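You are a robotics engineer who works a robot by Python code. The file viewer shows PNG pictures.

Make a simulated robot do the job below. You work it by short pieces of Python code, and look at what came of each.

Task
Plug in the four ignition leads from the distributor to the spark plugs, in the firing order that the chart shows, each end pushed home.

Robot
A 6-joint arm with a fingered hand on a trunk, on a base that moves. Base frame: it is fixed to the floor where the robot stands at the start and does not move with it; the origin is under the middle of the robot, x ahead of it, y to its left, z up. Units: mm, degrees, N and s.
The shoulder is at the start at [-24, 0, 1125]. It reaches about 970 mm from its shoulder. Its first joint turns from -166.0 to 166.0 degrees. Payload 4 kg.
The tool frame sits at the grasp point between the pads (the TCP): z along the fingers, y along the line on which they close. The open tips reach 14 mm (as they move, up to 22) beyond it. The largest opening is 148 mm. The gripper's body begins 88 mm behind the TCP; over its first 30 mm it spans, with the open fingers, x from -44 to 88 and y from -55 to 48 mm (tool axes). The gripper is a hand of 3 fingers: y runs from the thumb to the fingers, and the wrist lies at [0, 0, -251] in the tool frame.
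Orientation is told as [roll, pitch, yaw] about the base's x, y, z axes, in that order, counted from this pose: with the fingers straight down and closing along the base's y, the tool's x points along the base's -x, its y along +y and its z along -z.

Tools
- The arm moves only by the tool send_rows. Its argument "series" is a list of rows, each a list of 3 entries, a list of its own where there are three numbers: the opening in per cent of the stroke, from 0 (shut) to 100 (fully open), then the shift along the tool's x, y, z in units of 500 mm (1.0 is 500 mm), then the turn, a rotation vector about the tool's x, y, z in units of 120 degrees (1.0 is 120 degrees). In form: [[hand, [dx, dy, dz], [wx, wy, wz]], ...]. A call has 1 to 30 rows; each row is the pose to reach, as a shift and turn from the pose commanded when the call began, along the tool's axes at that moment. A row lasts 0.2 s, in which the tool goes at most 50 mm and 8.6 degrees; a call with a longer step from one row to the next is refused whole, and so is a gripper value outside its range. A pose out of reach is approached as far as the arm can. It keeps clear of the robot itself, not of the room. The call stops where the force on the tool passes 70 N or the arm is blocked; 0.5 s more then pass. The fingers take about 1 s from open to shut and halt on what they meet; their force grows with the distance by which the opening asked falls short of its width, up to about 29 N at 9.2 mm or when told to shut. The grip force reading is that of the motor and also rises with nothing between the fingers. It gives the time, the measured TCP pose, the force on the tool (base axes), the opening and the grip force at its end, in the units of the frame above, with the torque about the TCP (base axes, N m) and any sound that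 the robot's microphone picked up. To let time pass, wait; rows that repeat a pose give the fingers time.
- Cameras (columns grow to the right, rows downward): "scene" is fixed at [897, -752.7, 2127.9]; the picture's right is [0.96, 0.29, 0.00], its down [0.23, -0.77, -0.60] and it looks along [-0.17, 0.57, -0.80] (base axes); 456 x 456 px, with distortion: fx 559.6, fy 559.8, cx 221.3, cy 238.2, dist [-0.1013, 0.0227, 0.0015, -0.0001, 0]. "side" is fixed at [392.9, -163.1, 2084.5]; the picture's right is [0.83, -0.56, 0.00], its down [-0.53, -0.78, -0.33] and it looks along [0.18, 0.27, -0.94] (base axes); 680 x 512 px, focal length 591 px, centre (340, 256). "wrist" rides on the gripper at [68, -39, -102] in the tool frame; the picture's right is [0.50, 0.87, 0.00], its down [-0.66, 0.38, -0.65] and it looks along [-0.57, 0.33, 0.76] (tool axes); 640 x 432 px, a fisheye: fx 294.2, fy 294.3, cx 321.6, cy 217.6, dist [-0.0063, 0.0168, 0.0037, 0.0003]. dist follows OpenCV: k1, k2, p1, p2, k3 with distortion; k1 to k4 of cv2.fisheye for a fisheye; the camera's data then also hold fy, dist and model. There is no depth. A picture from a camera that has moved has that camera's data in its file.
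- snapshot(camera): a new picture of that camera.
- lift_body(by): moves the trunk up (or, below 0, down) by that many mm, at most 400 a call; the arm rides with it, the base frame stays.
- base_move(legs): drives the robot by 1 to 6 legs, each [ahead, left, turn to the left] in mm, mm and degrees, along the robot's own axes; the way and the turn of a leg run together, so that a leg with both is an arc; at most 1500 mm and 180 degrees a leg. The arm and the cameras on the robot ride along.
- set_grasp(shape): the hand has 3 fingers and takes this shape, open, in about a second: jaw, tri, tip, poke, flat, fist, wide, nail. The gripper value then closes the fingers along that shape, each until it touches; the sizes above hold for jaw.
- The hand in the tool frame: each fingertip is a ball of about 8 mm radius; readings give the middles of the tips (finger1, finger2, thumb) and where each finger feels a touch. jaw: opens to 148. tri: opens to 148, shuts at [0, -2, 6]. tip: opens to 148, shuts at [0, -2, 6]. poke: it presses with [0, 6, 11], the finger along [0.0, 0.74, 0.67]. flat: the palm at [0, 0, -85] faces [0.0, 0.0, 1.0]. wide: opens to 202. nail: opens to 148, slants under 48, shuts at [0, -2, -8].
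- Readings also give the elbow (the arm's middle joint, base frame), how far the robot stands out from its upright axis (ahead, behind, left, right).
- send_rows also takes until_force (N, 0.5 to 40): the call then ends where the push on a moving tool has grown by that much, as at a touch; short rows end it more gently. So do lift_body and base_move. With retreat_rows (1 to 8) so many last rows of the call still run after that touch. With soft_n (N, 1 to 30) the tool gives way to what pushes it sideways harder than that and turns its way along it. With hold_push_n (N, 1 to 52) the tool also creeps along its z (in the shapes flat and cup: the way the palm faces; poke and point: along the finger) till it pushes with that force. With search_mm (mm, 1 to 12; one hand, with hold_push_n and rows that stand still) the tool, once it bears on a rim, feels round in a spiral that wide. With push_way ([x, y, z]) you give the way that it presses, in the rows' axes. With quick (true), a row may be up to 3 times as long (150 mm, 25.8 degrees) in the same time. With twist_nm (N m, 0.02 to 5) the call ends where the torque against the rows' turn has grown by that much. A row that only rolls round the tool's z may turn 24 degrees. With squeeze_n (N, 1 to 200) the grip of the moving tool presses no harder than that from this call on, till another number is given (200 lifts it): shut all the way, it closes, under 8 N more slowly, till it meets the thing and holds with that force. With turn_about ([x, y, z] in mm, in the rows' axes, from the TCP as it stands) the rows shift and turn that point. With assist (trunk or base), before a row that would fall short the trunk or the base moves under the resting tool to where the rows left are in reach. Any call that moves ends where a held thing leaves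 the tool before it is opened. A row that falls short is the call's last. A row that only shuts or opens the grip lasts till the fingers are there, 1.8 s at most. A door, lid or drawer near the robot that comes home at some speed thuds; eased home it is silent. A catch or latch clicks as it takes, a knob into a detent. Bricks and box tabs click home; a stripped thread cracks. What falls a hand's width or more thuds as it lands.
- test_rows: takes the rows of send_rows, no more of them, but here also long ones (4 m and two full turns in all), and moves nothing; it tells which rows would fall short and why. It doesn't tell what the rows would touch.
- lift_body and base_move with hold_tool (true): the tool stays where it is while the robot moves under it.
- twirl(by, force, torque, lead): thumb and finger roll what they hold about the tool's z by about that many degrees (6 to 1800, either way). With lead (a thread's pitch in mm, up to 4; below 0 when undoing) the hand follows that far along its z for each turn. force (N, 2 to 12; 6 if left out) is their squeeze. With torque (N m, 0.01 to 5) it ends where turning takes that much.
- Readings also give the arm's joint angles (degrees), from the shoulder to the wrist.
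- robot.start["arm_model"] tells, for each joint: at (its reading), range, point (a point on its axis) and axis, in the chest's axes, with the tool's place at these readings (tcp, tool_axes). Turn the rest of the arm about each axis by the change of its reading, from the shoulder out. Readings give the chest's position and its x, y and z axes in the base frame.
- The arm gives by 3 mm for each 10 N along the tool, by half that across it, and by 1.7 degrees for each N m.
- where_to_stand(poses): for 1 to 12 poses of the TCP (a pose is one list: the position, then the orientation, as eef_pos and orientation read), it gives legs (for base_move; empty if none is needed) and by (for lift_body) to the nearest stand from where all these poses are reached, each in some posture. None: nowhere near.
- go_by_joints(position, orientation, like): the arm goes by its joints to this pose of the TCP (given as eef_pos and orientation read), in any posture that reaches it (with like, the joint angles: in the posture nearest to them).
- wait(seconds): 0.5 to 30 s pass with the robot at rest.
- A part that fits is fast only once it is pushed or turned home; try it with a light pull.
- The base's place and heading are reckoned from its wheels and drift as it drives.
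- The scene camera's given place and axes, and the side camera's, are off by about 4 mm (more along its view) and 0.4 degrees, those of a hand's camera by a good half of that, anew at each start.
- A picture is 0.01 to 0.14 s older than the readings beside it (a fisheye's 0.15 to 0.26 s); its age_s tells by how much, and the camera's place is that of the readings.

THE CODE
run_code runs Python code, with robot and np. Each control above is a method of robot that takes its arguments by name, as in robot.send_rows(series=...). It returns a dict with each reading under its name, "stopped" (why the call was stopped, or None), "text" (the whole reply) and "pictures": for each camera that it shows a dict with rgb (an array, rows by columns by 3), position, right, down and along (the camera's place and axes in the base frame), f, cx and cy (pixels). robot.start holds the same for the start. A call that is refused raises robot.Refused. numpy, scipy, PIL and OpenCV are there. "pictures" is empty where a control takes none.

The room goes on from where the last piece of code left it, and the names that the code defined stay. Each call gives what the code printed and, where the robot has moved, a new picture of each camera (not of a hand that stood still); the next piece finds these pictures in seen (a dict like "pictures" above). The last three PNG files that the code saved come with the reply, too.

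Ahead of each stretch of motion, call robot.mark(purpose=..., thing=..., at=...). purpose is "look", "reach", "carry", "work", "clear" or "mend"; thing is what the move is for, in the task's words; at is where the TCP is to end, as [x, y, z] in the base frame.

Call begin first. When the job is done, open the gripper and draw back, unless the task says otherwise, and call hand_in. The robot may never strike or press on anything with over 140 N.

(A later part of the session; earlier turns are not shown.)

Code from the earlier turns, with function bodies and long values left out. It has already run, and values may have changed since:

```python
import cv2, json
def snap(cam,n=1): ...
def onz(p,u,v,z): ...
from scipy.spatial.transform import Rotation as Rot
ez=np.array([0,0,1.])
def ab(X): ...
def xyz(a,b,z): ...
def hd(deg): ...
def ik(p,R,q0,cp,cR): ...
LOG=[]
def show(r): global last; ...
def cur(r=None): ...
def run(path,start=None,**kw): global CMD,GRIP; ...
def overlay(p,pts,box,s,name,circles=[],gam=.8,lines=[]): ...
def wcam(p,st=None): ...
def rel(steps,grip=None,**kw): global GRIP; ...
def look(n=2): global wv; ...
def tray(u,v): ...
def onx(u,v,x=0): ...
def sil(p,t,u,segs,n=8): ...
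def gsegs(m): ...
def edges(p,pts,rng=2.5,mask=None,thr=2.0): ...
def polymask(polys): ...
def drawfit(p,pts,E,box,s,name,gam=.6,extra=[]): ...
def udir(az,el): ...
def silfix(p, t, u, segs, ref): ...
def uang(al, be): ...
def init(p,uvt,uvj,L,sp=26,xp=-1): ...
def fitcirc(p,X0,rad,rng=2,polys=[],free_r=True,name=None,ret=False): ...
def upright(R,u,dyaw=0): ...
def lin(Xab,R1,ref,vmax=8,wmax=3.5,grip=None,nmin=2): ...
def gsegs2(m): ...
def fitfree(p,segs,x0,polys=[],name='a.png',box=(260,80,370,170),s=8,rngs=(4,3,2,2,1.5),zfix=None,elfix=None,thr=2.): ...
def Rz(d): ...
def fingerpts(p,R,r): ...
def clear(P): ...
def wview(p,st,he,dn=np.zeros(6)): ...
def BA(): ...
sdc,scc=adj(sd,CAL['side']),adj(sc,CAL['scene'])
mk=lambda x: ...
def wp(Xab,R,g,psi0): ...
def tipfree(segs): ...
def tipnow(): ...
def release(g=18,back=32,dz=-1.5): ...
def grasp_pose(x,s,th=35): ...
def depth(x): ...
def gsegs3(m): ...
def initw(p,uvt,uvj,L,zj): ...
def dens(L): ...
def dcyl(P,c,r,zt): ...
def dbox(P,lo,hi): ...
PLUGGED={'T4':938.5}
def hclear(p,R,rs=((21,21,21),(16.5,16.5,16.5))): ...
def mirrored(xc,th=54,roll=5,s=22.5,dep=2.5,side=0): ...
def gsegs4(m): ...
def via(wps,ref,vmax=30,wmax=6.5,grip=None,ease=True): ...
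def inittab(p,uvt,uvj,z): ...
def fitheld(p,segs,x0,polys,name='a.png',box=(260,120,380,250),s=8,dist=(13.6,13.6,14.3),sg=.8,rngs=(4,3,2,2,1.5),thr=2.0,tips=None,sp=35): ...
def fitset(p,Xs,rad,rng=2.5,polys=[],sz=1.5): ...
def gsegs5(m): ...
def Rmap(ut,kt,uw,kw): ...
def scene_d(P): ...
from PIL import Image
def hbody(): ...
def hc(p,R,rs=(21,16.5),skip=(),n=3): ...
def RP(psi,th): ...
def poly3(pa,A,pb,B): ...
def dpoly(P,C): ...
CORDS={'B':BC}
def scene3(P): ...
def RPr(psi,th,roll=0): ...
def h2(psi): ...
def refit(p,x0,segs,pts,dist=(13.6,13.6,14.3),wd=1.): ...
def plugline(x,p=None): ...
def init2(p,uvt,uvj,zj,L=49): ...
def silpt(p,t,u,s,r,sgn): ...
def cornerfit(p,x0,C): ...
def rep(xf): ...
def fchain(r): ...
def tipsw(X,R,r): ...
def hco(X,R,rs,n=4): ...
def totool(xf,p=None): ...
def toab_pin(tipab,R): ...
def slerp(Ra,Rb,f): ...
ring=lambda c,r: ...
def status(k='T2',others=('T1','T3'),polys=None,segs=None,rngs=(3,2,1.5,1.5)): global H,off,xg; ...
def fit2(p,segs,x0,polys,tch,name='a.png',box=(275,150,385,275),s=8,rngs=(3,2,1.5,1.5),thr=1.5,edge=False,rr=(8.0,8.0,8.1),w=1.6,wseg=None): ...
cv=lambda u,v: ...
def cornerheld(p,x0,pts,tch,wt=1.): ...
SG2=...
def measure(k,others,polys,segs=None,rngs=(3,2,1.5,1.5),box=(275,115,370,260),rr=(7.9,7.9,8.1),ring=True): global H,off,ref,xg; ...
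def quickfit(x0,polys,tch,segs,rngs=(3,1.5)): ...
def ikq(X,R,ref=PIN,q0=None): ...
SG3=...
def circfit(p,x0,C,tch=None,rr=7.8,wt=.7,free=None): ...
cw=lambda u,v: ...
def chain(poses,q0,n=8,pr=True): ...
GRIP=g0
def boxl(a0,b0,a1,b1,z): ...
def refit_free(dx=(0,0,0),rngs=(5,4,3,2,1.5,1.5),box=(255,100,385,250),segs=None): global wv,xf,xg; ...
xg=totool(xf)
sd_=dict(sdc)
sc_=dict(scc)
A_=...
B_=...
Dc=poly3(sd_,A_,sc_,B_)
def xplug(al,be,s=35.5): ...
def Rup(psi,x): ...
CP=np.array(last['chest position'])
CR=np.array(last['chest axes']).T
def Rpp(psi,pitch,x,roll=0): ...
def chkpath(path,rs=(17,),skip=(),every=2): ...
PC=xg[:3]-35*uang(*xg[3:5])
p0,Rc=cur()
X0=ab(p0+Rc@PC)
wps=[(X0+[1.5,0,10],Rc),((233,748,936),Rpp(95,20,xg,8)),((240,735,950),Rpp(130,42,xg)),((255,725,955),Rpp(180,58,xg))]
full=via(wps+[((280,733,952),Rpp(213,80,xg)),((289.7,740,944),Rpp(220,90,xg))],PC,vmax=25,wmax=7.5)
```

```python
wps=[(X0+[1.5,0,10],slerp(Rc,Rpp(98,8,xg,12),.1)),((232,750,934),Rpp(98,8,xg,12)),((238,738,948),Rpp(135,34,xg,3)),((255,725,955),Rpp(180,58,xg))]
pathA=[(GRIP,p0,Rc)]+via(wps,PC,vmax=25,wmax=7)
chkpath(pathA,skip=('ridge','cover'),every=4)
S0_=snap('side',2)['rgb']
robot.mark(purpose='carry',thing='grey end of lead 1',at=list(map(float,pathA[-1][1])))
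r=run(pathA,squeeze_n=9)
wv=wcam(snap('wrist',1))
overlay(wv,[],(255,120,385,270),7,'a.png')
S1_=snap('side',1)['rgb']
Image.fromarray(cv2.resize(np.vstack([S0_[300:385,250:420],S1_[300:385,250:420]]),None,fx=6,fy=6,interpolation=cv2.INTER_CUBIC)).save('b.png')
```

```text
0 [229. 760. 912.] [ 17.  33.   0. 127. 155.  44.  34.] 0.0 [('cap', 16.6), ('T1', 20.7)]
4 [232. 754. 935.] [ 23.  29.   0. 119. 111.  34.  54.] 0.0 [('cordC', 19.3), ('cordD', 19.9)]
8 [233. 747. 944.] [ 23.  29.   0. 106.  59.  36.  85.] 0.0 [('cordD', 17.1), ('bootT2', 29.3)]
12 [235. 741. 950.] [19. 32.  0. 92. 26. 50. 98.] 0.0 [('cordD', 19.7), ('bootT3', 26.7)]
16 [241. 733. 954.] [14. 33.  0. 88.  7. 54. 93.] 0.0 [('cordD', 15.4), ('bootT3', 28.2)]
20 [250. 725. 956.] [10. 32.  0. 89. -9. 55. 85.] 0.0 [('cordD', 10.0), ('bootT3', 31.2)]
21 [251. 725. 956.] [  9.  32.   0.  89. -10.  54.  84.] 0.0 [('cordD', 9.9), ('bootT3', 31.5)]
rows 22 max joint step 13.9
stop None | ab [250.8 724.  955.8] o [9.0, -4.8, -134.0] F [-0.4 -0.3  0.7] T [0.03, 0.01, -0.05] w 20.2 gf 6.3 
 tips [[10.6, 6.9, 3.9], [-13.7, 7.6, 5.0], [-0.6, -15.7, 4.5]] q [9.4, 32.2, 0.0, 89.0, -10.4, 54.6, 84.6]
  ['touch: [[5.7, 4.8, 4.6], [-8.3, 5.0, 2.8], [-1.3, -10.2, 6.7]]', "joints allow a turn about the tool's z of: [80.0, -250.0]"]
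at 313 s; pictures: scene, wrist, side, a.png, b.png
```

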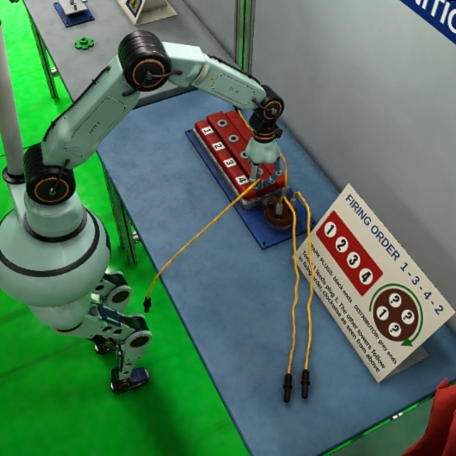

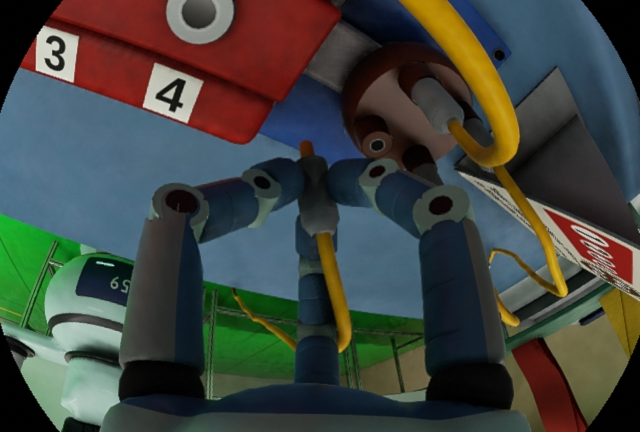

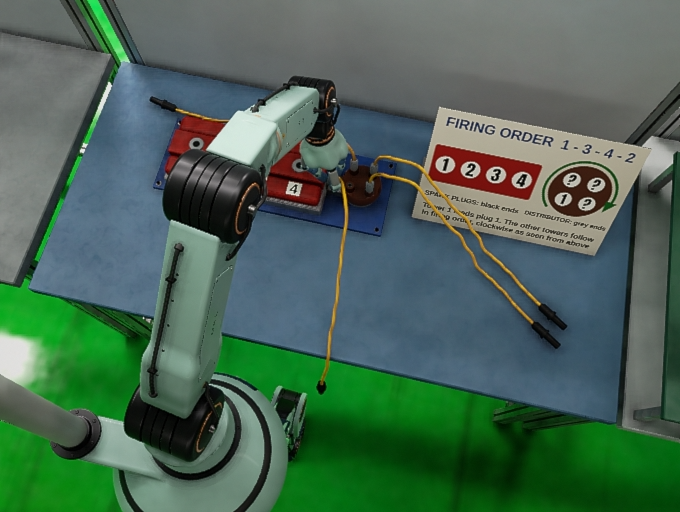

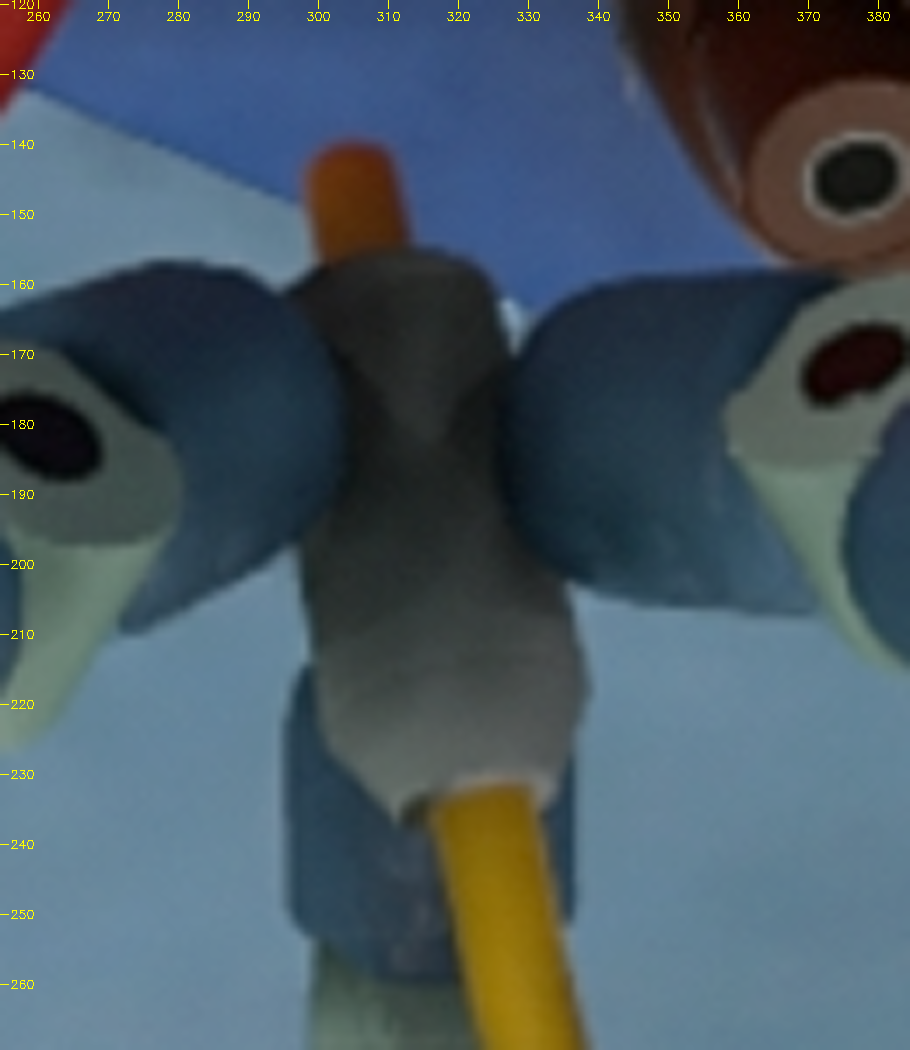

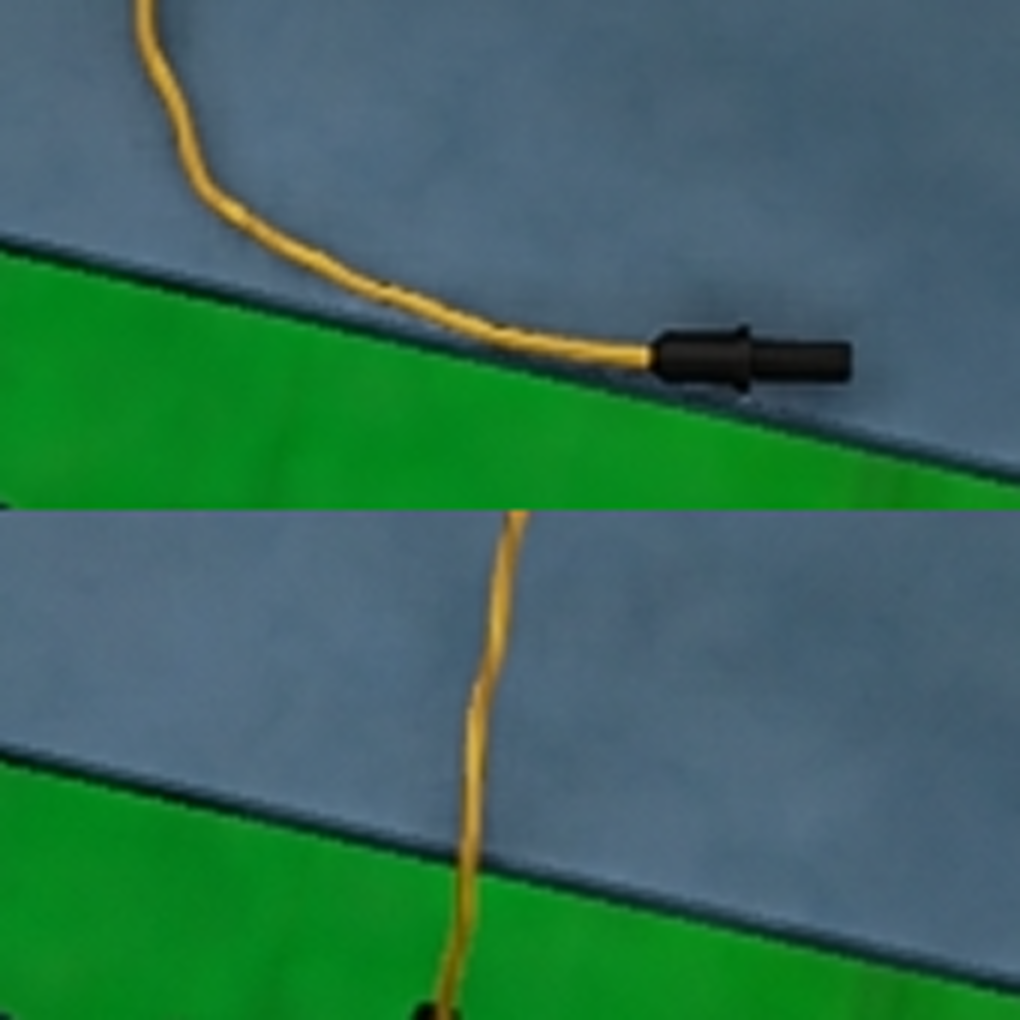

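```python
PF1f=np.array([(325,180),(327,168),(338,159),(390,156),(390,210),(340,205),(328,195)])
PTHf=np.array([(250,155),(280,155),(297,161),(305,173),(305,187),(298,198),(268,212),(250,212)])
tch=np.array(last['touch'],float)
C=[(0,3.5,1,(310.5,142)),(0,3.5,-1,(298,145)),(13,8.5,1,(325,161)),(43.1,8.5,1,(338.5,216)),(43.1,8.5,-1,(301,224)),(49,5,1,(334,233)),(49,5,-1,(312,237))]
xg=cornerheld(wv,np.array([12,-12,33,28,22.]),C,tch,wt=.4)
xg=fit2(wv,SG3,xg,[PF1f,PTHf],tch,box=(255,120,385,270),s=7,rngs=(3,2,1.5,1.5),thr=1.0,rr=(7.9,7.9,8.1),w=.7)
plugline(xg);depth(xg)
```

```text
init [  8.4 -12.   33.2  23.1  16.3] 1.4
tool tip [  7.8 -11.5  33.3] al,be [22.4 15.6] touch r,s [7.9 7.2 9.1] [32.1 37.6 26.6] res 0.3 63
table tip [244.4 728.6 920.6] tilt a,b deg [-13.4  10.2]
heading 142.7 pitch -73.0
13 [247.4 726.3 933. ]
20 [249.  725.  939.7]
25 [250.2 724.1 944.5]
30 [251.3 723.3 949.2]
36 [252.7 722.2 955. ]
43 [254.4 720.9 961.7]
[[257.7 734.7 952.2]
 [259.8 710.5 953.2]
 [236.  722.1 949. ]]
f1 s 32.2 above axis -5.8 side 11.9
f2 s 38.0 above axis -6.9 side -11.7
th s 26.4 above axis 14.8 side -1.4
at 313 s; pictures: a.png
```

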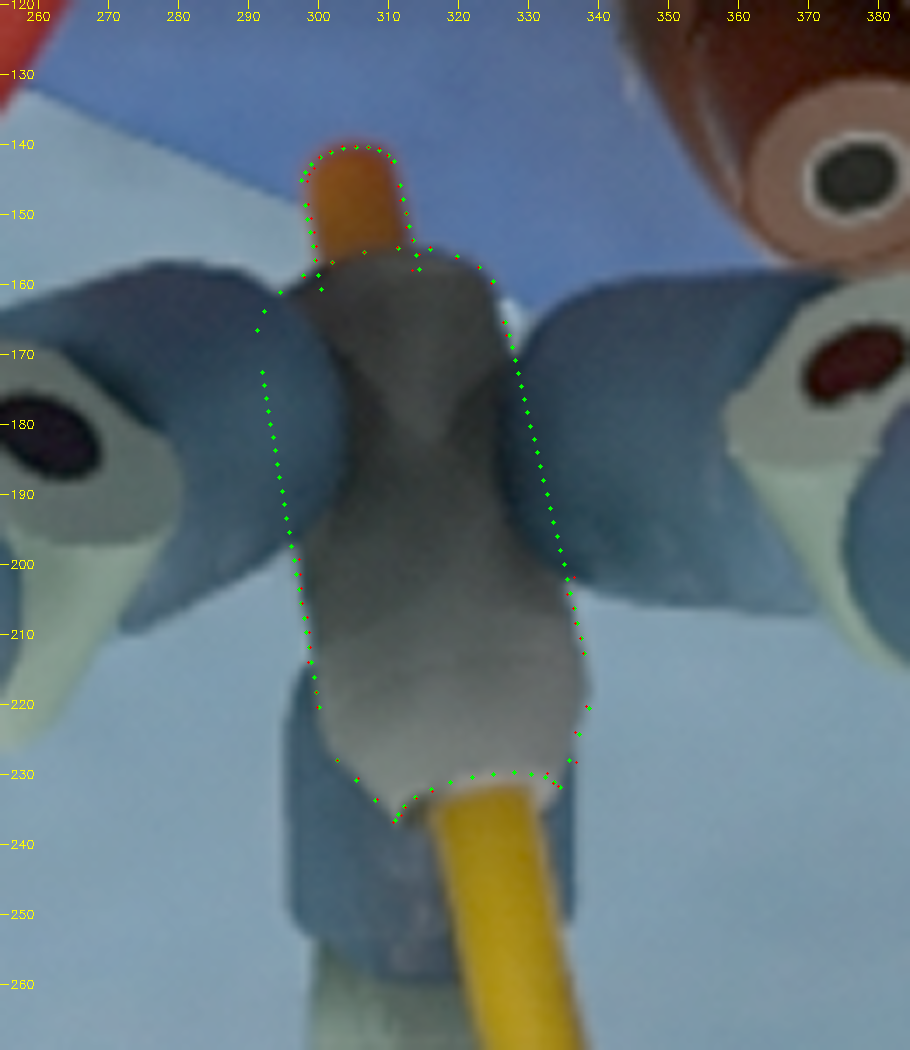

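```python
p0,Rc=cur()
for x in (xg,np.r_[xg[:3]+[0,5,1.5],12,16],np.r_[xg[:3]+[-4,5,2],12,8]):
    u=uang(*x[3:5]);q=np.array(last['joint angles'])
    for dy in range(-50,111,10):
        R=upright(Rc,u,dy);pt_=xyz(289.7,740,890)-R@x[:3];q,e=ik(pt_,R,q,CP,CR)
        print(dy,q.round(),round(e,1),[(k,d) for k,d,_ in hc(pt_,R,rs=(15.5,),skip=('T1',),n=3)],[(k,d) for k,d,_ in hc(pt_,R,rs=(20,),skip=('T1',),n=1)])
    print()
```

```text
-50 [ 13.  57.   0.  50.  -7.  92. 125.] 0.0 [('cordD', -5.5), ('bootT2', 2.2), ('cordB', 2.7)] [('cordD', -5.5)]
-40 [ 12.  55.   0.  54. -11.  88. 118.] 0.0 [('cordD', -8.9), ('cordB', 0.7), ('bootT4', 4.4)] [('cordD', -8.9)]
-30 [ 10.  52.   0.  58. -15.  84. 111.] 0.0 [('cordD', -8.1), ('bootT4', 5.3), ('cordB', 5.3)] [('cordD', -8.1)]
-20 [  9.  50.   0.  63. -18.  79. 105.] 0.0 [('cordD', -8.3), ('bootT3', 4.2), ('bootT4', 9.2)] [('cordD', -8.3)]
-10 [  8.  47.   0.  69. -22.  74.  99.] 0.0 [('cordD', -8.1), ('bootT3', -1.5), ('bootT4', 15.1)] [('cordD', -8.1)]
0 [  7.  45.   0.  74. -25.  68.  93.] 0.0 [('cordD', -6.9), ('bootT3', -5.2), ('T3', 17.6)] [('bootT3', -7.1)]
10 [  6.  42.   0.  80. -28.  62.  87.] 0.0 [('cordD', -15.9), ('bootT3', -6.9), ('T3', 16.4)] [('cordD', -15.9)]
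20 [  5.  39.   0.  85. -32.  56.  82.] 0.0 [('cordD', -7.7), ('bootT3', -4.9), ('T3', 15.8)] [('bootT3', -9.1)]
30 [  5.  37.   0.  91. -35.  50.  76.] 0.0 [('bootT3', -2.0), ('cordD', 0.5), ('bootT2', 12.7)] [('bootT3', -5.6)]
40 [  6.  34.   0.  96. -39.  43.  71.] 0.0 [('bootT3', 2.3), ('cordD', 8.3), ('bootT2', 10.0)] [('bootT3', -0.1)]
50 [  6.  32.   0. 100. -43.  37.  65.] 0.0 [('bootT3', 7.4), ('bootT2', 8.0), ('cordC', 12.8)] [('bootT2', 5.6)]
60 [  7.  30.   0. 104. -46.  30.  59.] 0.0 [('bootT2', 6.9), ('cordC', 11.7), ('bootT3', 12.7)] [('bootT2', 4.3)]
70 [  9.  29.   0. 108. -48.  24.  51.] 0.0 [('bootT2', 6.7), ('cordC', 11.6), ('bootT3', 16.5)] [('bootT2', 4.3)]
80 [ 11.  27.   0. 110. -48.  17.  41.] 0.0 [('bootT2', 7.7), ('cordC', 12.6), ('bootT3', 19.5)] [('bootT2', 5.6)]
90 [ 13.  26.   0. 112. -42.  11.  25.] 0.0 [('bootT2', 9.5), ('cordC', 14.6), ('cap', 20.3)] [('bootT2', 8.0)]
100 [ 16.  26.   0. 113. -15.   7. -13.] 0.0 [('bootT2', 12.1), ('cordC', 17.1), ('bootT3', 18.7)] [('bootT2', 11.3)]
110 [ 18.  26.   0. 113.  34.   8. -73.] 0.0 [('bootT2', 15.2), ('bootT3', 15.8), ('cap', 20.3)] [('bootT3', 14.3)]

-50 [ 16.  51.   0.  59.   0.  82. 120.] 0.0 [('cordD', -12.0), ('bootT2', -0.2), ('cordB', 5.8)] [('cordD', -11.5)]
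-40 [ 15.  51.   0.  60.  -3.  81. 112.] 0.0 [('cordD', -8.2), ('cordB', -0.5), ('bootT4', 3.5)] [('cordD', -8.5)]
-30 [ 14.  50.   0.  62.  -6.  79. 105.] 0.0 [('cordD', -1.4), ('cordB', -1.0), ('bootT4', 1.9)] [('cordB', -3.6)]
-20 [13. 48.  0. 64. -9. 77. 97.] 0.0 [('cordD', -3.9), ('bootT4', 4.1), ('cordB', 5.6)] [('cordD', -3.9)]
-10 [ 12.  47.   0.  68. -12.  74.  90.] 0.0 [('cordD', -2.7), ('bootT3', 1.4), ('bootT4', 9.3)] [('cordD', -2.7)]
0 [ 11.  45.   0.  71. -15.  70.  83.] 0.0 [('cordD', -6.1), ('bootT3', -4.6), ('bootT4', 16.2)] [('cordD', -6.1)]
10 [ 10.  43.   0.  75. -17.  66.  76.] 0.0 [('cordD', -14.7), ('bootT3', -7.4), ('bootT2', 15.1)] [('cordD', -14.7)]
20 [  9.  41.   0.  79. -20.  61.  69.] 0.0 [('cordD', -17.3), ('bootT3', -7.8), ('bootT2', 11.6)] [('cordD', -17.3)]
30 [  9.  39.   0.  83. -22.  57.  61.] 0.0 [('cordD', -9.3), ('bootT3', -4.5), ('bootT2', 8.5)] [('cordD', -10.1)]
40 [  8.  37.   0.  87. -24.  52.  54.] 0.0 [('cordD', -0.8), ('bootT3', -0.1), ('bootT2', 6.1)] [('bootT3', -2.6)]
50 [  8.  35.   0.  91. -26.  47.  47.] 0.0 [('bootT2', 4.7), ('bootT3', 5.0), ('cordD', 8.4)] [('bootT2', 1.8)]
60 [  9.  34.   0.  95. -27.  41.  38.] 0.0 [('bootT2', 4.6), ('cordC', 9.6), ('bootT3', 10.4)] [('bootT2', 1.5)]
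70 [  9.  32.   0.  98. -28.  36.  29.] 0.0 [('bootT2', 5.6), ('cordC', 10.7), ('bootT3', 15.9)] [('bootT2', 2.9)]
80 [ 10.  30.   0. 101. -28.  31.  19.] 0.0 [('bootT2', 7.8), ('cordC', 13.0), ('bootT3', 19.2)] [('bootT2', 5.6)]
90 [ 12.  29.   0. 103. -25.  27.   7.] 0.0 [('bootT2', 10.7), ('cordC', 16.0), ('bootT3', 18.8)] [('bootT2', 9.3)]
100 [ 13.  28.   0. 105. -20.  23.  -9.] 0.0 [('bootT2', 14.1), ('bootT3', 15.1), ('cordC', 19.4)] [('bootT2', 13.5)]
110 [ 15.  28.   0. 106. -11.  20. -28.] 0.0 [('bootT3', 11.6), ('cordD', 16.3), ('bootT2', 17.9)] [('bootT3', 10.4)]

-50 [ 15.  45.   0.  69.  -4.  71. 124.] 0.0 [('cordD', -5.3), ('bootT2', 0.4), ('cordC', 6.3)] [('cordD', -5.7)]
-40 [ 14.  45.   0.  71.  -6.  69. 116.] 0.0 [('cordD', 1.6), ('bootT2', 4.9), ('cordB', 6.6)] [('cordD', 1.4)]
-30 [ 13.  44.   0.  73.  -8.  67. 108.] 0.0 [('cordD', 3.0), ('cordB', 6.0), ('bootT4', 8.7)] [('cordD', 3.0)]
-20 [ 12.  42.   0.  76. -11.  64. 100.] 0.0 [('cordD', 4.5), ('bootT3', 9.4), ('bootT4', 9.8)] [('cordD', 4.5)]
-10 [ 12.  41.   0.  78. -12.  61.  92.] 0.0 [('cordD', 1.8), ('bootT3', 4.1), ('bootT4', 13.4)] [('cordD', 1.8)]
0 [ 11.  40.   0.  81. -14.  58.  84.] 0.0 [('cordD', -8.1), ('bootT3', -0.5), ('T3', 17.9)] [('cordD', -8.1)]
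10 [ 11.  38.   0.  84. -16.  54.  76.] 0.0 [('cordD', -20.1), ('bootT3', -3.6), ('bootT2', 15.8)] [('cordD', -20.1)]
20 [ 11.  37.   0.  87. -17.  50.  68.] 0.0 [('cordD', -14.2), ('bootT3', -4.1), ('bootT2', 11.5)] [('cordD', -14.2)]
30 [ 11.  35.   0.  90. -18.  47.  59.] 0.0 [('cordD', -9.2), ('bootT3', -2.9), ('bootT2', 7.6)] [('cordD', -10.2)]
40 [ 11.  34.   0.  92. -18.  43.  49.] 0.0 [('cordD', -1.8), ('bootT3', 0.5), ('bootT2', 4.2)] [('cordD', -2.6)]
50 [ 12.  33.   0.  95. -17.  39.  39.] 0.0 [('bootT2', 1.8), ('cordC', 4.9), ('bootT3', 5.1)] [('bootT2', -1.8)]
60 [ 12.  32.   0.  97. -16.  35.  28.] 0.0 [('bootT2', 0.9), ('cordC', 1.8), ('bootT3', 10.1)] [('bootT2', -3.0)]
70 [ 13.  31.   0.  99. -13.  32.  15.] 0.0 [('bootT2', 1.7), ('cordC', 2.2), ('bootT3', 15.3)] [('bootT2', -1.8)]
80 [ 14.  30.   0. 100. -10.  30.   1.] 0.0 [('bootT2', 4.0), ('cordC', 5.9), ('bootT3', 19.3)] [('bootT2', 1.4)]
90 [ 15.  30.   0. 101.  -4.  28. -14.] 0.0 [('bootT2', 7.4), ('cordC', 11.4), ('bootT3', 20.1)] [('bootT2', 5.7)]
100 [ 17.  29.   0. 102.   2.  27. -31.] 0.0 [('bootT2', 11.3), ('bootT3', 15.7), ('cordC', 16.7)] [('bootT2', 10.6)]
110 [ 18.  30.   0. 102.   8.  27. -47.] 0.0 [('bootT3', 11.5), ('bootT2', 15.6), ('cordD', 16.3)] [('bootT3', 10.4)]
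at 313 s; pictures: none, as the robot has not moved
```

```python
u=uang(*xg[3:5]);R1=upright(Rc,u,55);ref=xg[:3].copy()
path=via([((268,733,921),slerp(Rc,R1,.8)),((288.7,741,914),R1),((288.7,741.3,909.5),R1)],ref,vmax=14,wmax=7)
chkpath(path,rs=(15.5,),skip=('T1',))
robot.mark(purpose='carry',thing='grey end of lead 1 to tower 1',at=list(map(float,path[-1][1])))
r=run(path)
wv=wcam(snap('wrist',2))
overlay(wv,[],(255,110,385,260),7,'a.png',gam=.65)
```

```text
0 [251. 724. 956.] [  9.  32.   0.  90. -12.  54.  83.] 0.0 [('cordD', 10.0), ('bootT3', 33.5)]
2 [252. 726. 957.] [  7.  31.   0.  92. -18.  51.  77.] 0.0 [('cordD', 8.1), ('bootT3', 34.8)]
4 [257. 729. 957.] [  6.  30.   0.  95. -25.  48.  71.] 0.0 [('cordD', 8.7), ('bootT3', 34.3)]
6 [264. 731. 957.] [  5.  29.   0.  98. -31.  43.  66.] 0.0 [('cordD', 11.4), ('bootT3', 30.2)]
8 [281. 738. 954.] [  6.  29.   0. 101. -38.  38.  60.] 0.0 [('cordD', 10.7), ('bootT3', 17.7)]
10 [286. 741. 945.] [  7.  29.   0. 102. -42.  36.  59.] 0.0 [('bootT3', 11.7), ('cordD', 12.7)]
rows 11 max joint step 3.7
stop None | ab [284.3 742.3 945.6] o [22.5, -15.4, -81.4] F [ 0.2 -0.7  1.1] T [0.07, 0.0, -0.04] w 19.7 gf 8.7 
 tips [[11.1, 6.4, 4.5], [-13.7, 7.6, 5.0], [0.6, -14.8, 3.6]] q [6.5, 29.4, 0.0, 101.7, -42.0, 35.4, 59.4]
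  ['touch: [[5.7, 4.5, 5.2], [-9.6, 4.9, 2.9], [-1.1, -8.7, 6.9]]', "joints allow a turn about the tool's z of: [110.0, -230.0]"]
at 317 s; pictures: scene, wrist, side, a.png
```

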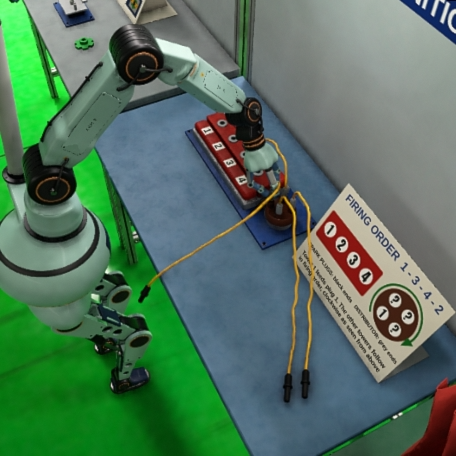

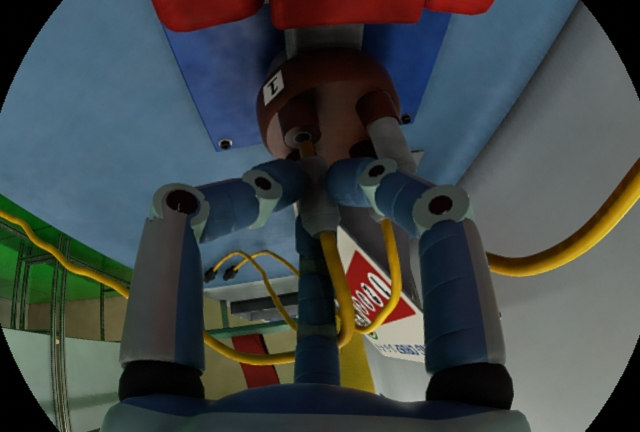

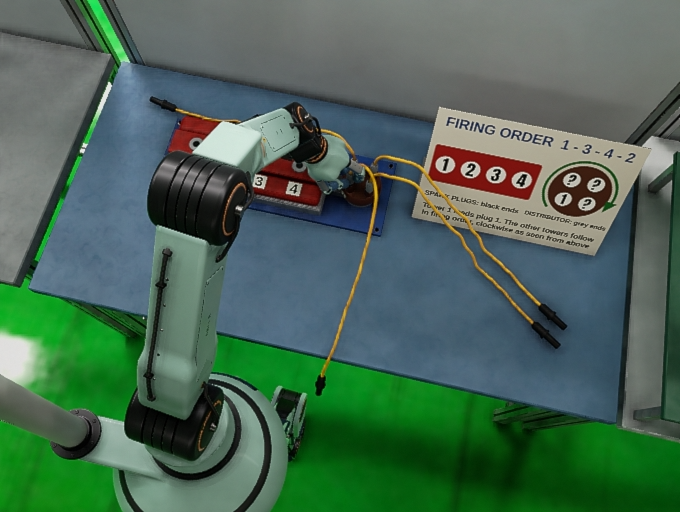

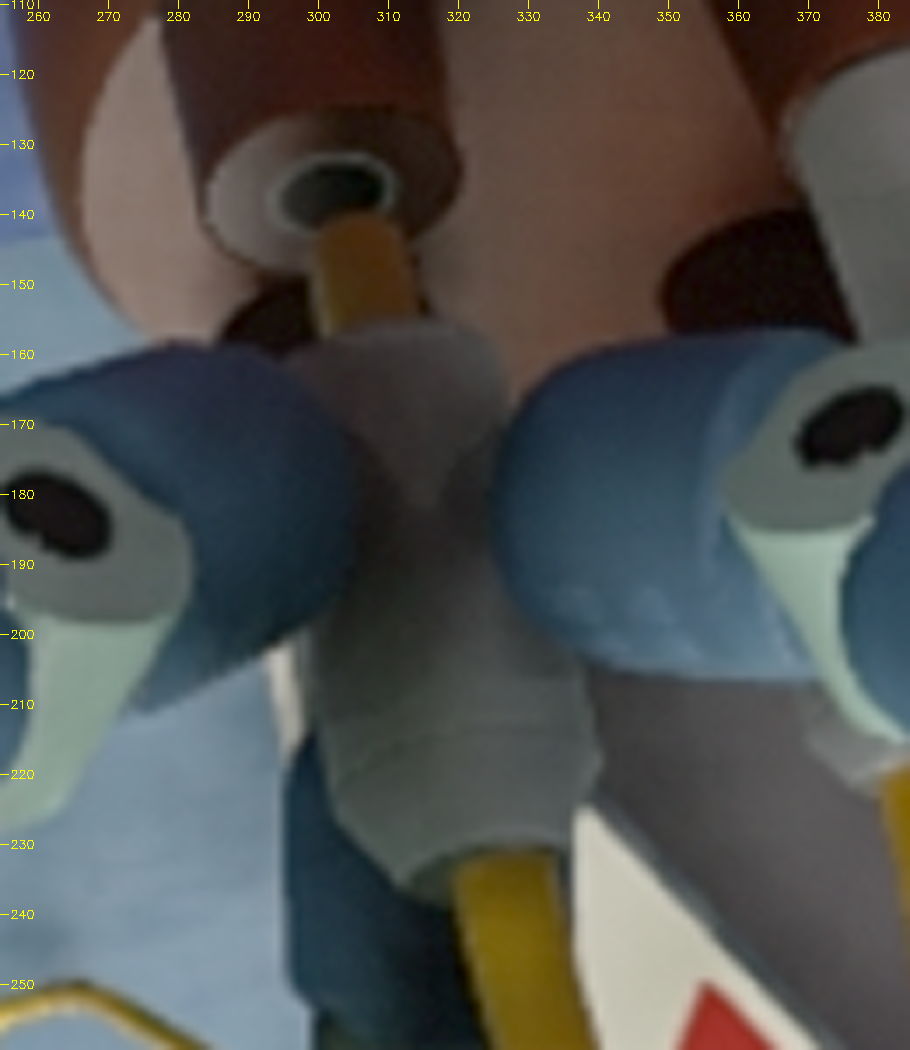

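```python
PF1f=np.array([(323,180),(326,167),(338,158),(390,154),(390,210),(340,206),(327,196)])
PTHf=np.array([(250,156),(282,156),(299,162),(307,174),(307,188),(300,199),(268,214),(250,214)])
tch=np.mean([np.array(LOG[-1]['touch'],float),np.array(LOG[-2]['touch'],float)],0)
xg=fit2(wv,SG2,xg+[1,1,0,-1,0],[PF1f,PTHf],tch,box=(255,110,385,260),s=7,rngs=(3,2,1.5,1.5),thr=.8,rr=(7.7,7.7,8.1),w=.7)
plugline(xg);depth(xg)
ringp=lambda c,r,n=40:np.array([xyz(c[0]+r*np.cos(t),c[1]+r*np.sin(t),c[2]) for t in np.linspace(0,2*np.pi,n)])
for z in (902.6,904):print(z,ab(onz(wv,302.3,137.0,z)).round(1),ab(onz(wv,302.3,136.5,z)).round(1))
c=ab(onz(wv,302.3,137.0,903.5))
overlay(wv,[],(270,110,340,170),12,'b.png',gam=.6,lines=[ringp(c,10),ringp(c,3.7)])
```

```text
tool tip [  9.3 -10.8  33.1] al,be [22.  17.1] touch r,s [7.  8.1 9. ] [31.5 37.8 26.8] res 0.32 60
table tip [286.  744.3 909.7] tilt a,b deg [-1.2  1.4]
heading 129.9 pitch -88.2
13 [286.3 744.  922.7]
20 [286.4 743.9 929.7]
25 [286.5 743.7 934.7]
30 [286.6 743.6 939.7]
36 [286.8 743.5 945.7]
43 [286.9 743.3 952.7]
[[280.1 754.4 941. ]
 [300.6 741.9 947.6]
 [278.8 731.1 936.8]]
f1 s 30.9 above axis -5.2 side 11.4
f2 s 38.2 above axis -6.5 side -12.3
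th s 27.2 above axis 14.8 side -0.7
902.6 [288.9 742.9 902.6] [288.5 742.9 902.6]
904 [287.2 742.8 904. ] [286.8 742.8 904. ]
at 317 s; pictures: a.png, b.png
```

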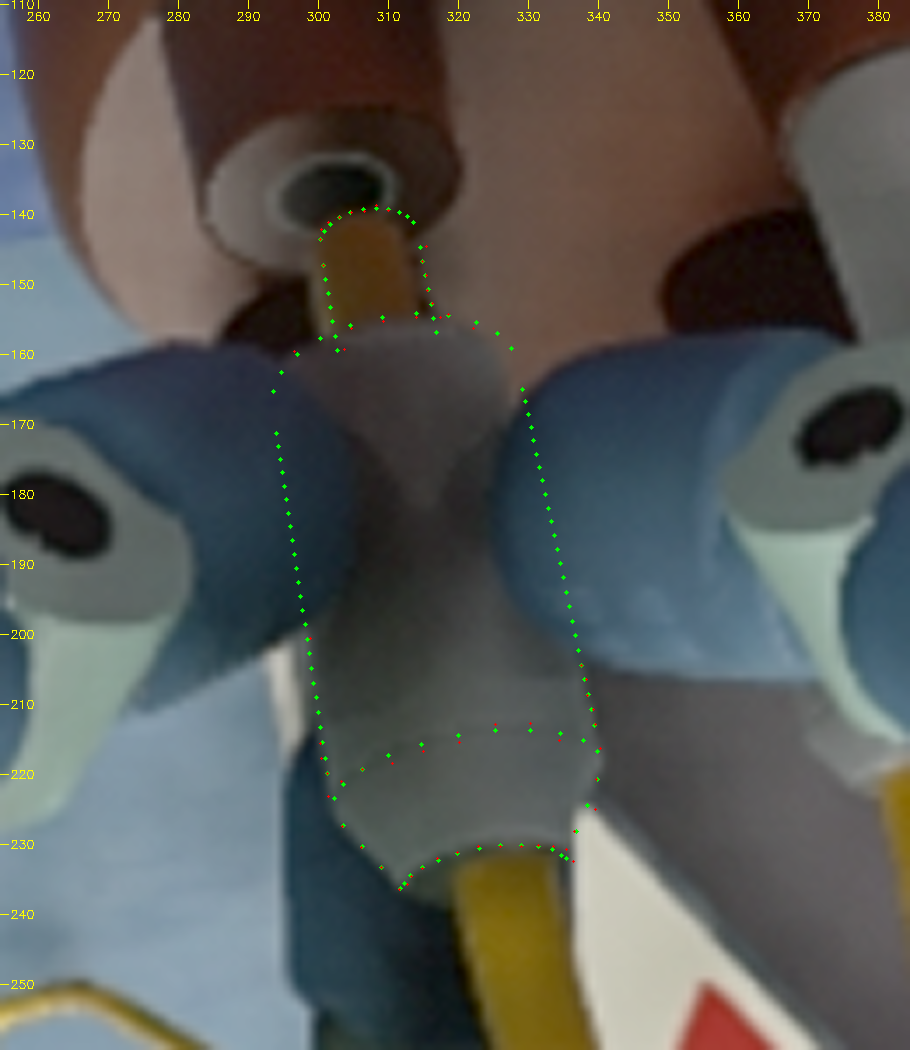

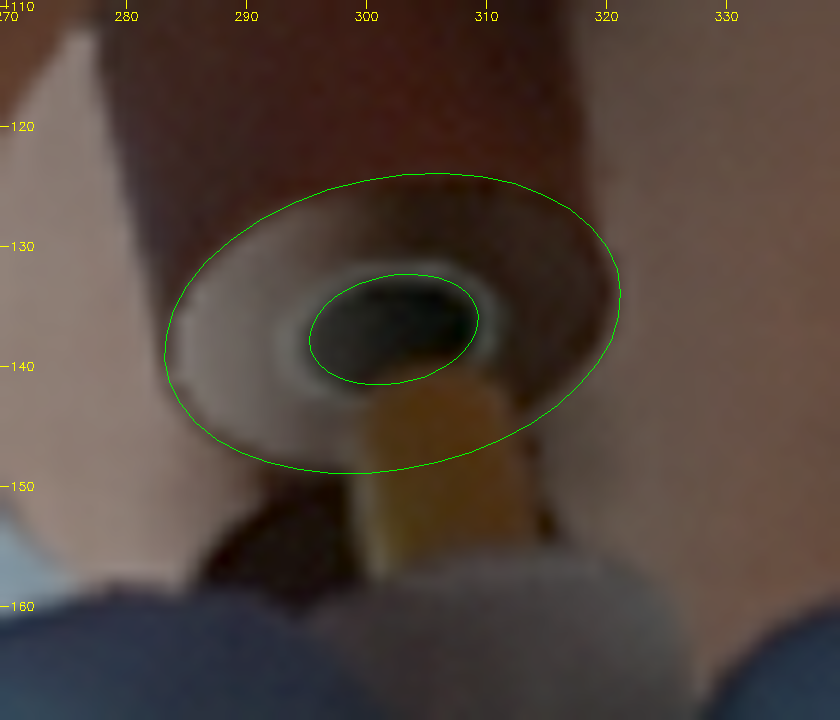

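```python
Cc=[(0,3.5,[(299.3,144.5),(302,141),(306,139.5),(310.5,141),(312.6,144)]),(13,8.5,[(299,159),(305,156.8),(315,155.3),(322,157.5),(326.3,162)]),(43.1,8.5,[(303,221),(314,216),(325,214),(336,215),(301.7,224),(340.2,219)]),(49,5,[(312,236),(318,232),(326,230.3),(333,231)])]
xg=circfit(wv,xg,Cc,tch,rr=np.array([7.7,7.7,8.1]),wt=.5);plugline(xg);depth(xg)
H=ab(onz(wv,302.3,137.0,903.4));print(H,tipnow()-H)
```

```text
circfit [  8.1 -11.   33.5  22.3  16.4] res 0.27 0.8
heading 136.1 pitch -89.0
13 [287.1 743.4 922.6]
20 [287.2 743.3 929.6]
25 [287.3 743.3 934.6]
30 [287.3 743.2 939.6]
36 [287.4 743.1 945.6]
43 [287.5 743.1 952.6]
[[280.1 754.4 941. ]
 [300.6 741.9 947.6]
 [278.8 731.1 936.8]]
f1 s 31.2 above axis -5.1 side 12.3
f2 s 38.2 above axis -6.4 side -11.5
th s 27.3 above axis 14.8 side 0.1
[287.9 742.8 903.4] [-1.   0.7  6.2]
at 317 s; pictures: none, as the robot has not moved
```

```python
ref=xg[:3].copy();dx,dy=1.2,-.8
robot.mark(purpose='work',thing='grey end of lead 1 into tower 1',at=list(map(float,cur()[0]+xyz(dx,dy,-19))))
r=rel([[dx,dy,-z] for z in (1.5,4,6.5,9,11.5,14)],until_force=5)
wv=wcam(snap('wrist',2))
print(tipnow(),tipnow()-H)
overlay(wv,[],(255,110,385,260),7,'a.png',gam=.6)
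```

```text
stop stopped in row 6: the force on the tool changed by as much as was asked; the commanded pose now lies on the row's line, as far along as the tool got | ab [285.  740.7 932.4] o [22.4, -15.5, -81.5] F [-1.3 -0.5 -3.2] T [0.08, 0.04, -0.05] w 19.0 gf 8.7 
 tips [[11.1, 6.4, 4.5], [-13.7, 7.6, 5.0], [0.0, -14.0, 4.2]] q [6.6, 30.5, 0.0, 101.8, -43.1, 34.5, 60.7]
  ['touch: [[5.5, 3.9, 4.5], [-9.3, 5.3, 3.4], [-1.2, -8.6, 5.5]]', "joints allow a turn about the tool's z of: [110.0, -230.0]", "stopped in row 6: the force on the tool changed by as much as was asked; the commanded pose now lies on the row's line, as far along as the tool got"]
[287.7 741.9 896.4] [-0.2 -0.9 -7. ]
at 319 s; pictures: scene, wrist, side, a.png
```

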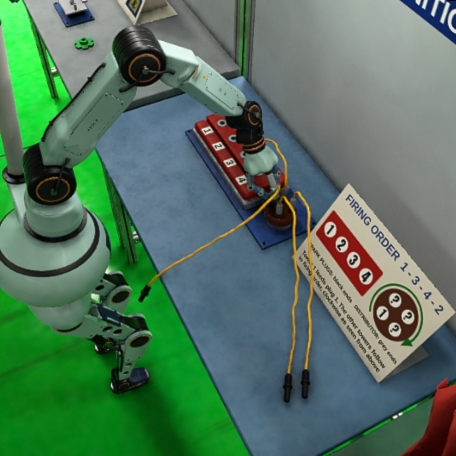

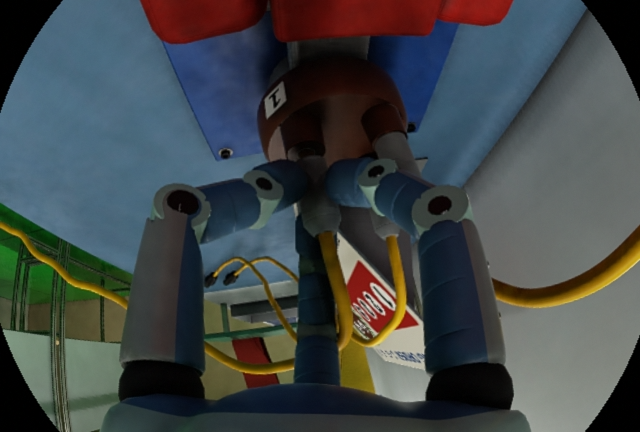

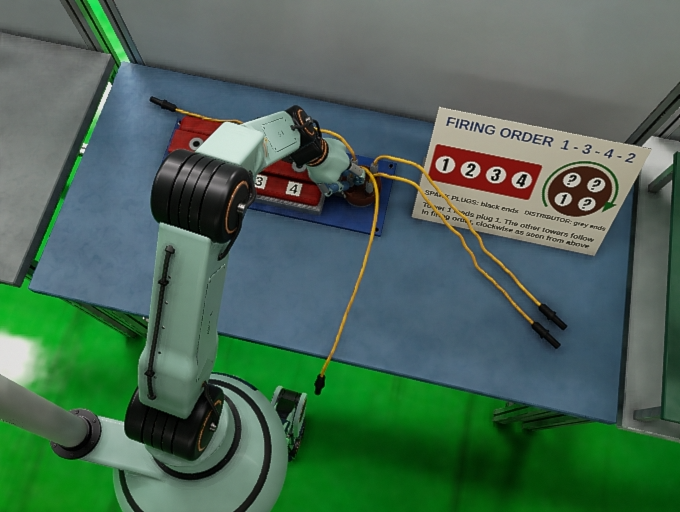

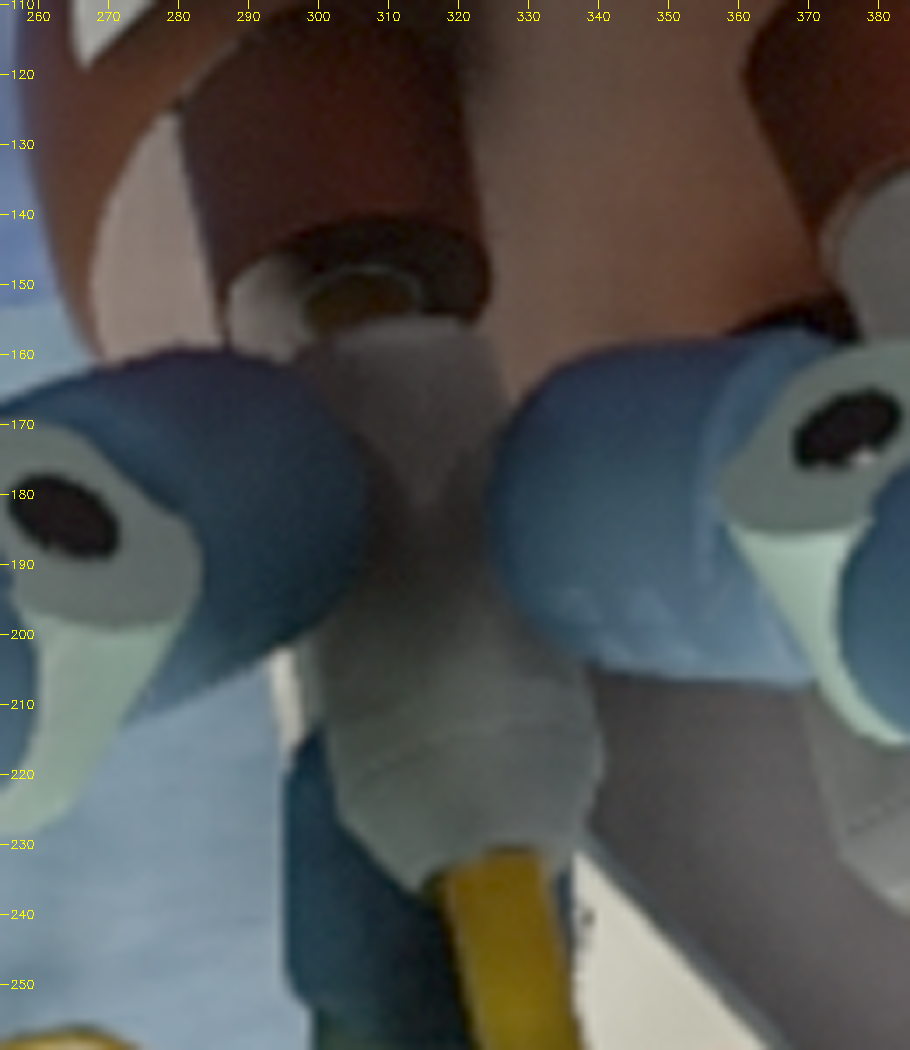

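```python
robot.mark(purpose='work',thing='push the grey end of lead 1 home',at=list(map(float,cur()[0]+xyz(0,0,-8))))
r=rel([[0,0,-z] for z in (2,6,10,14,18,20)],grip=3,squeeze_n=18,until_force=24)
wv=wcam(snap('wrist',2))
print(tipnow(),tipnow()-H)
overlay(wv,[],(255,110,385,260),7,'a.png',gam=.6)
```

```text
stop None | ab [285.4 741.2 924.2] o [23.0, -15.3, -81.7] F [-3.  -3.6 18.3] T [-0.02, -0.02, 0.03] w 19.1 gf 18.4 
 tips [[10.3, 6.7, 3.0], [-13.7, 7.6, 5.0], [0.1, -11.9, 2.9]] q [6.5, 31.6, 0.0, 102.0, -45.0, 33.4, 63.1]
  ['touch: [[5.1, 5.4, 3.8], [-10.6, 5.9, 3.0], [-1.1, -7.6, 5.0]]', "joints allow a turn about the tool's z of: [110.0, -230.0]", 'heard: snap']
[288.3 742.8 888.2] [  0.3  -0.1 -15.2]
at 321 s; pictures: scene, wrist, side, a.png
```

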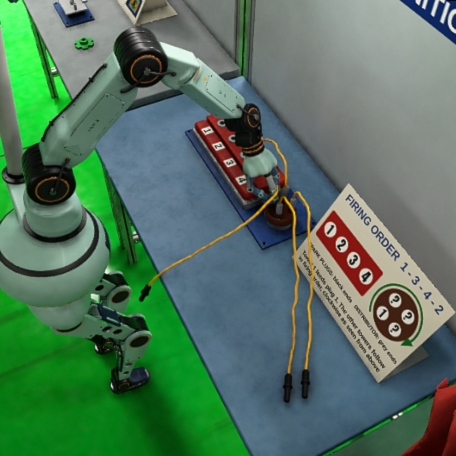

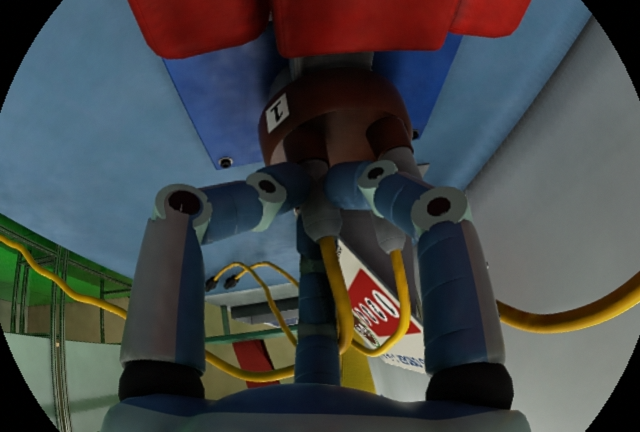

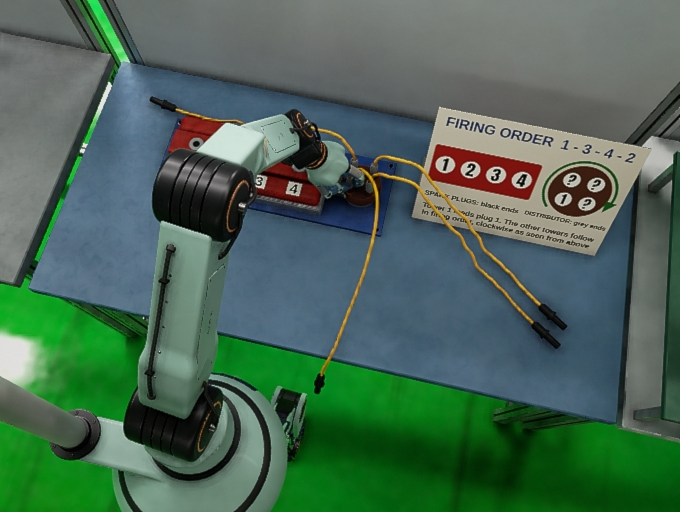

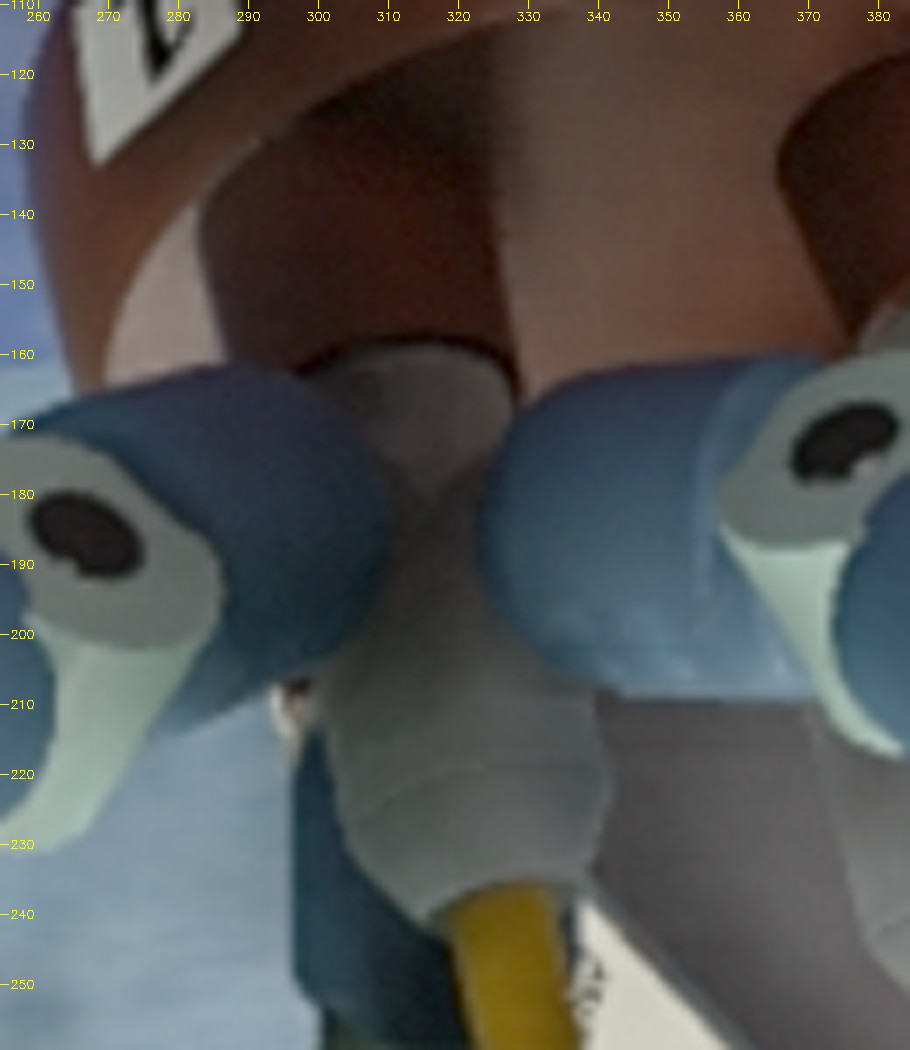

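```python
robot.mark(purpose='work',thing='light pull on the grey end of lead 1',at=list(map(float,cur()[0]+xyz(0,0,3))))
r=rel([[0,0,z] for z in (4,8,10.8,10.8,10.8)],squeeze_n=12)
wv=wcam(snap('wrist',1))
overlay(wv,[],(255,110,385,260),5,'c.png',gam=.6)
S=snap('side',4);sd_=dict(sdc);sd_['rgb']=S['rgb'];overlay(sd_,[],(350,140,590,370),5,'a.png',gam=.7)
S=snap('scene',4);sc_=dict(scc);sc_['rgb']=S['rgb'];overlay(sc_,[],(250,180,350,410),5,'b.png',gam=.7)
```

```text
stop None | ab [287.1 740.3 926.4] o [22.4, -15.4, -81.6] F [-2.8 -2.4  0.5] T [0.04, 0.02, -0.01] w 17.8 gf 12.1 
 tips [[10.8, 5.2, 3.8], [-14.4, 7.2, 6.2], [-0.3, -14.0, 4.6]] q [6.6, 31.3, 0.0, 102.0, -44.1, 33.7, 62.1]
  ['mean force: [-3.45, 0.77, -0.73]', 'touch: [[6.1, 4.0, 6.0], [-9.7, 4.7, 3.0], [-1.2, -9.4, 5.5]]', "joints allow a turn about the tool's z of: [110.0, -230.0]"]
at 322 s; pictures: scene, wrist, side, c.png, a.png, b.png
```

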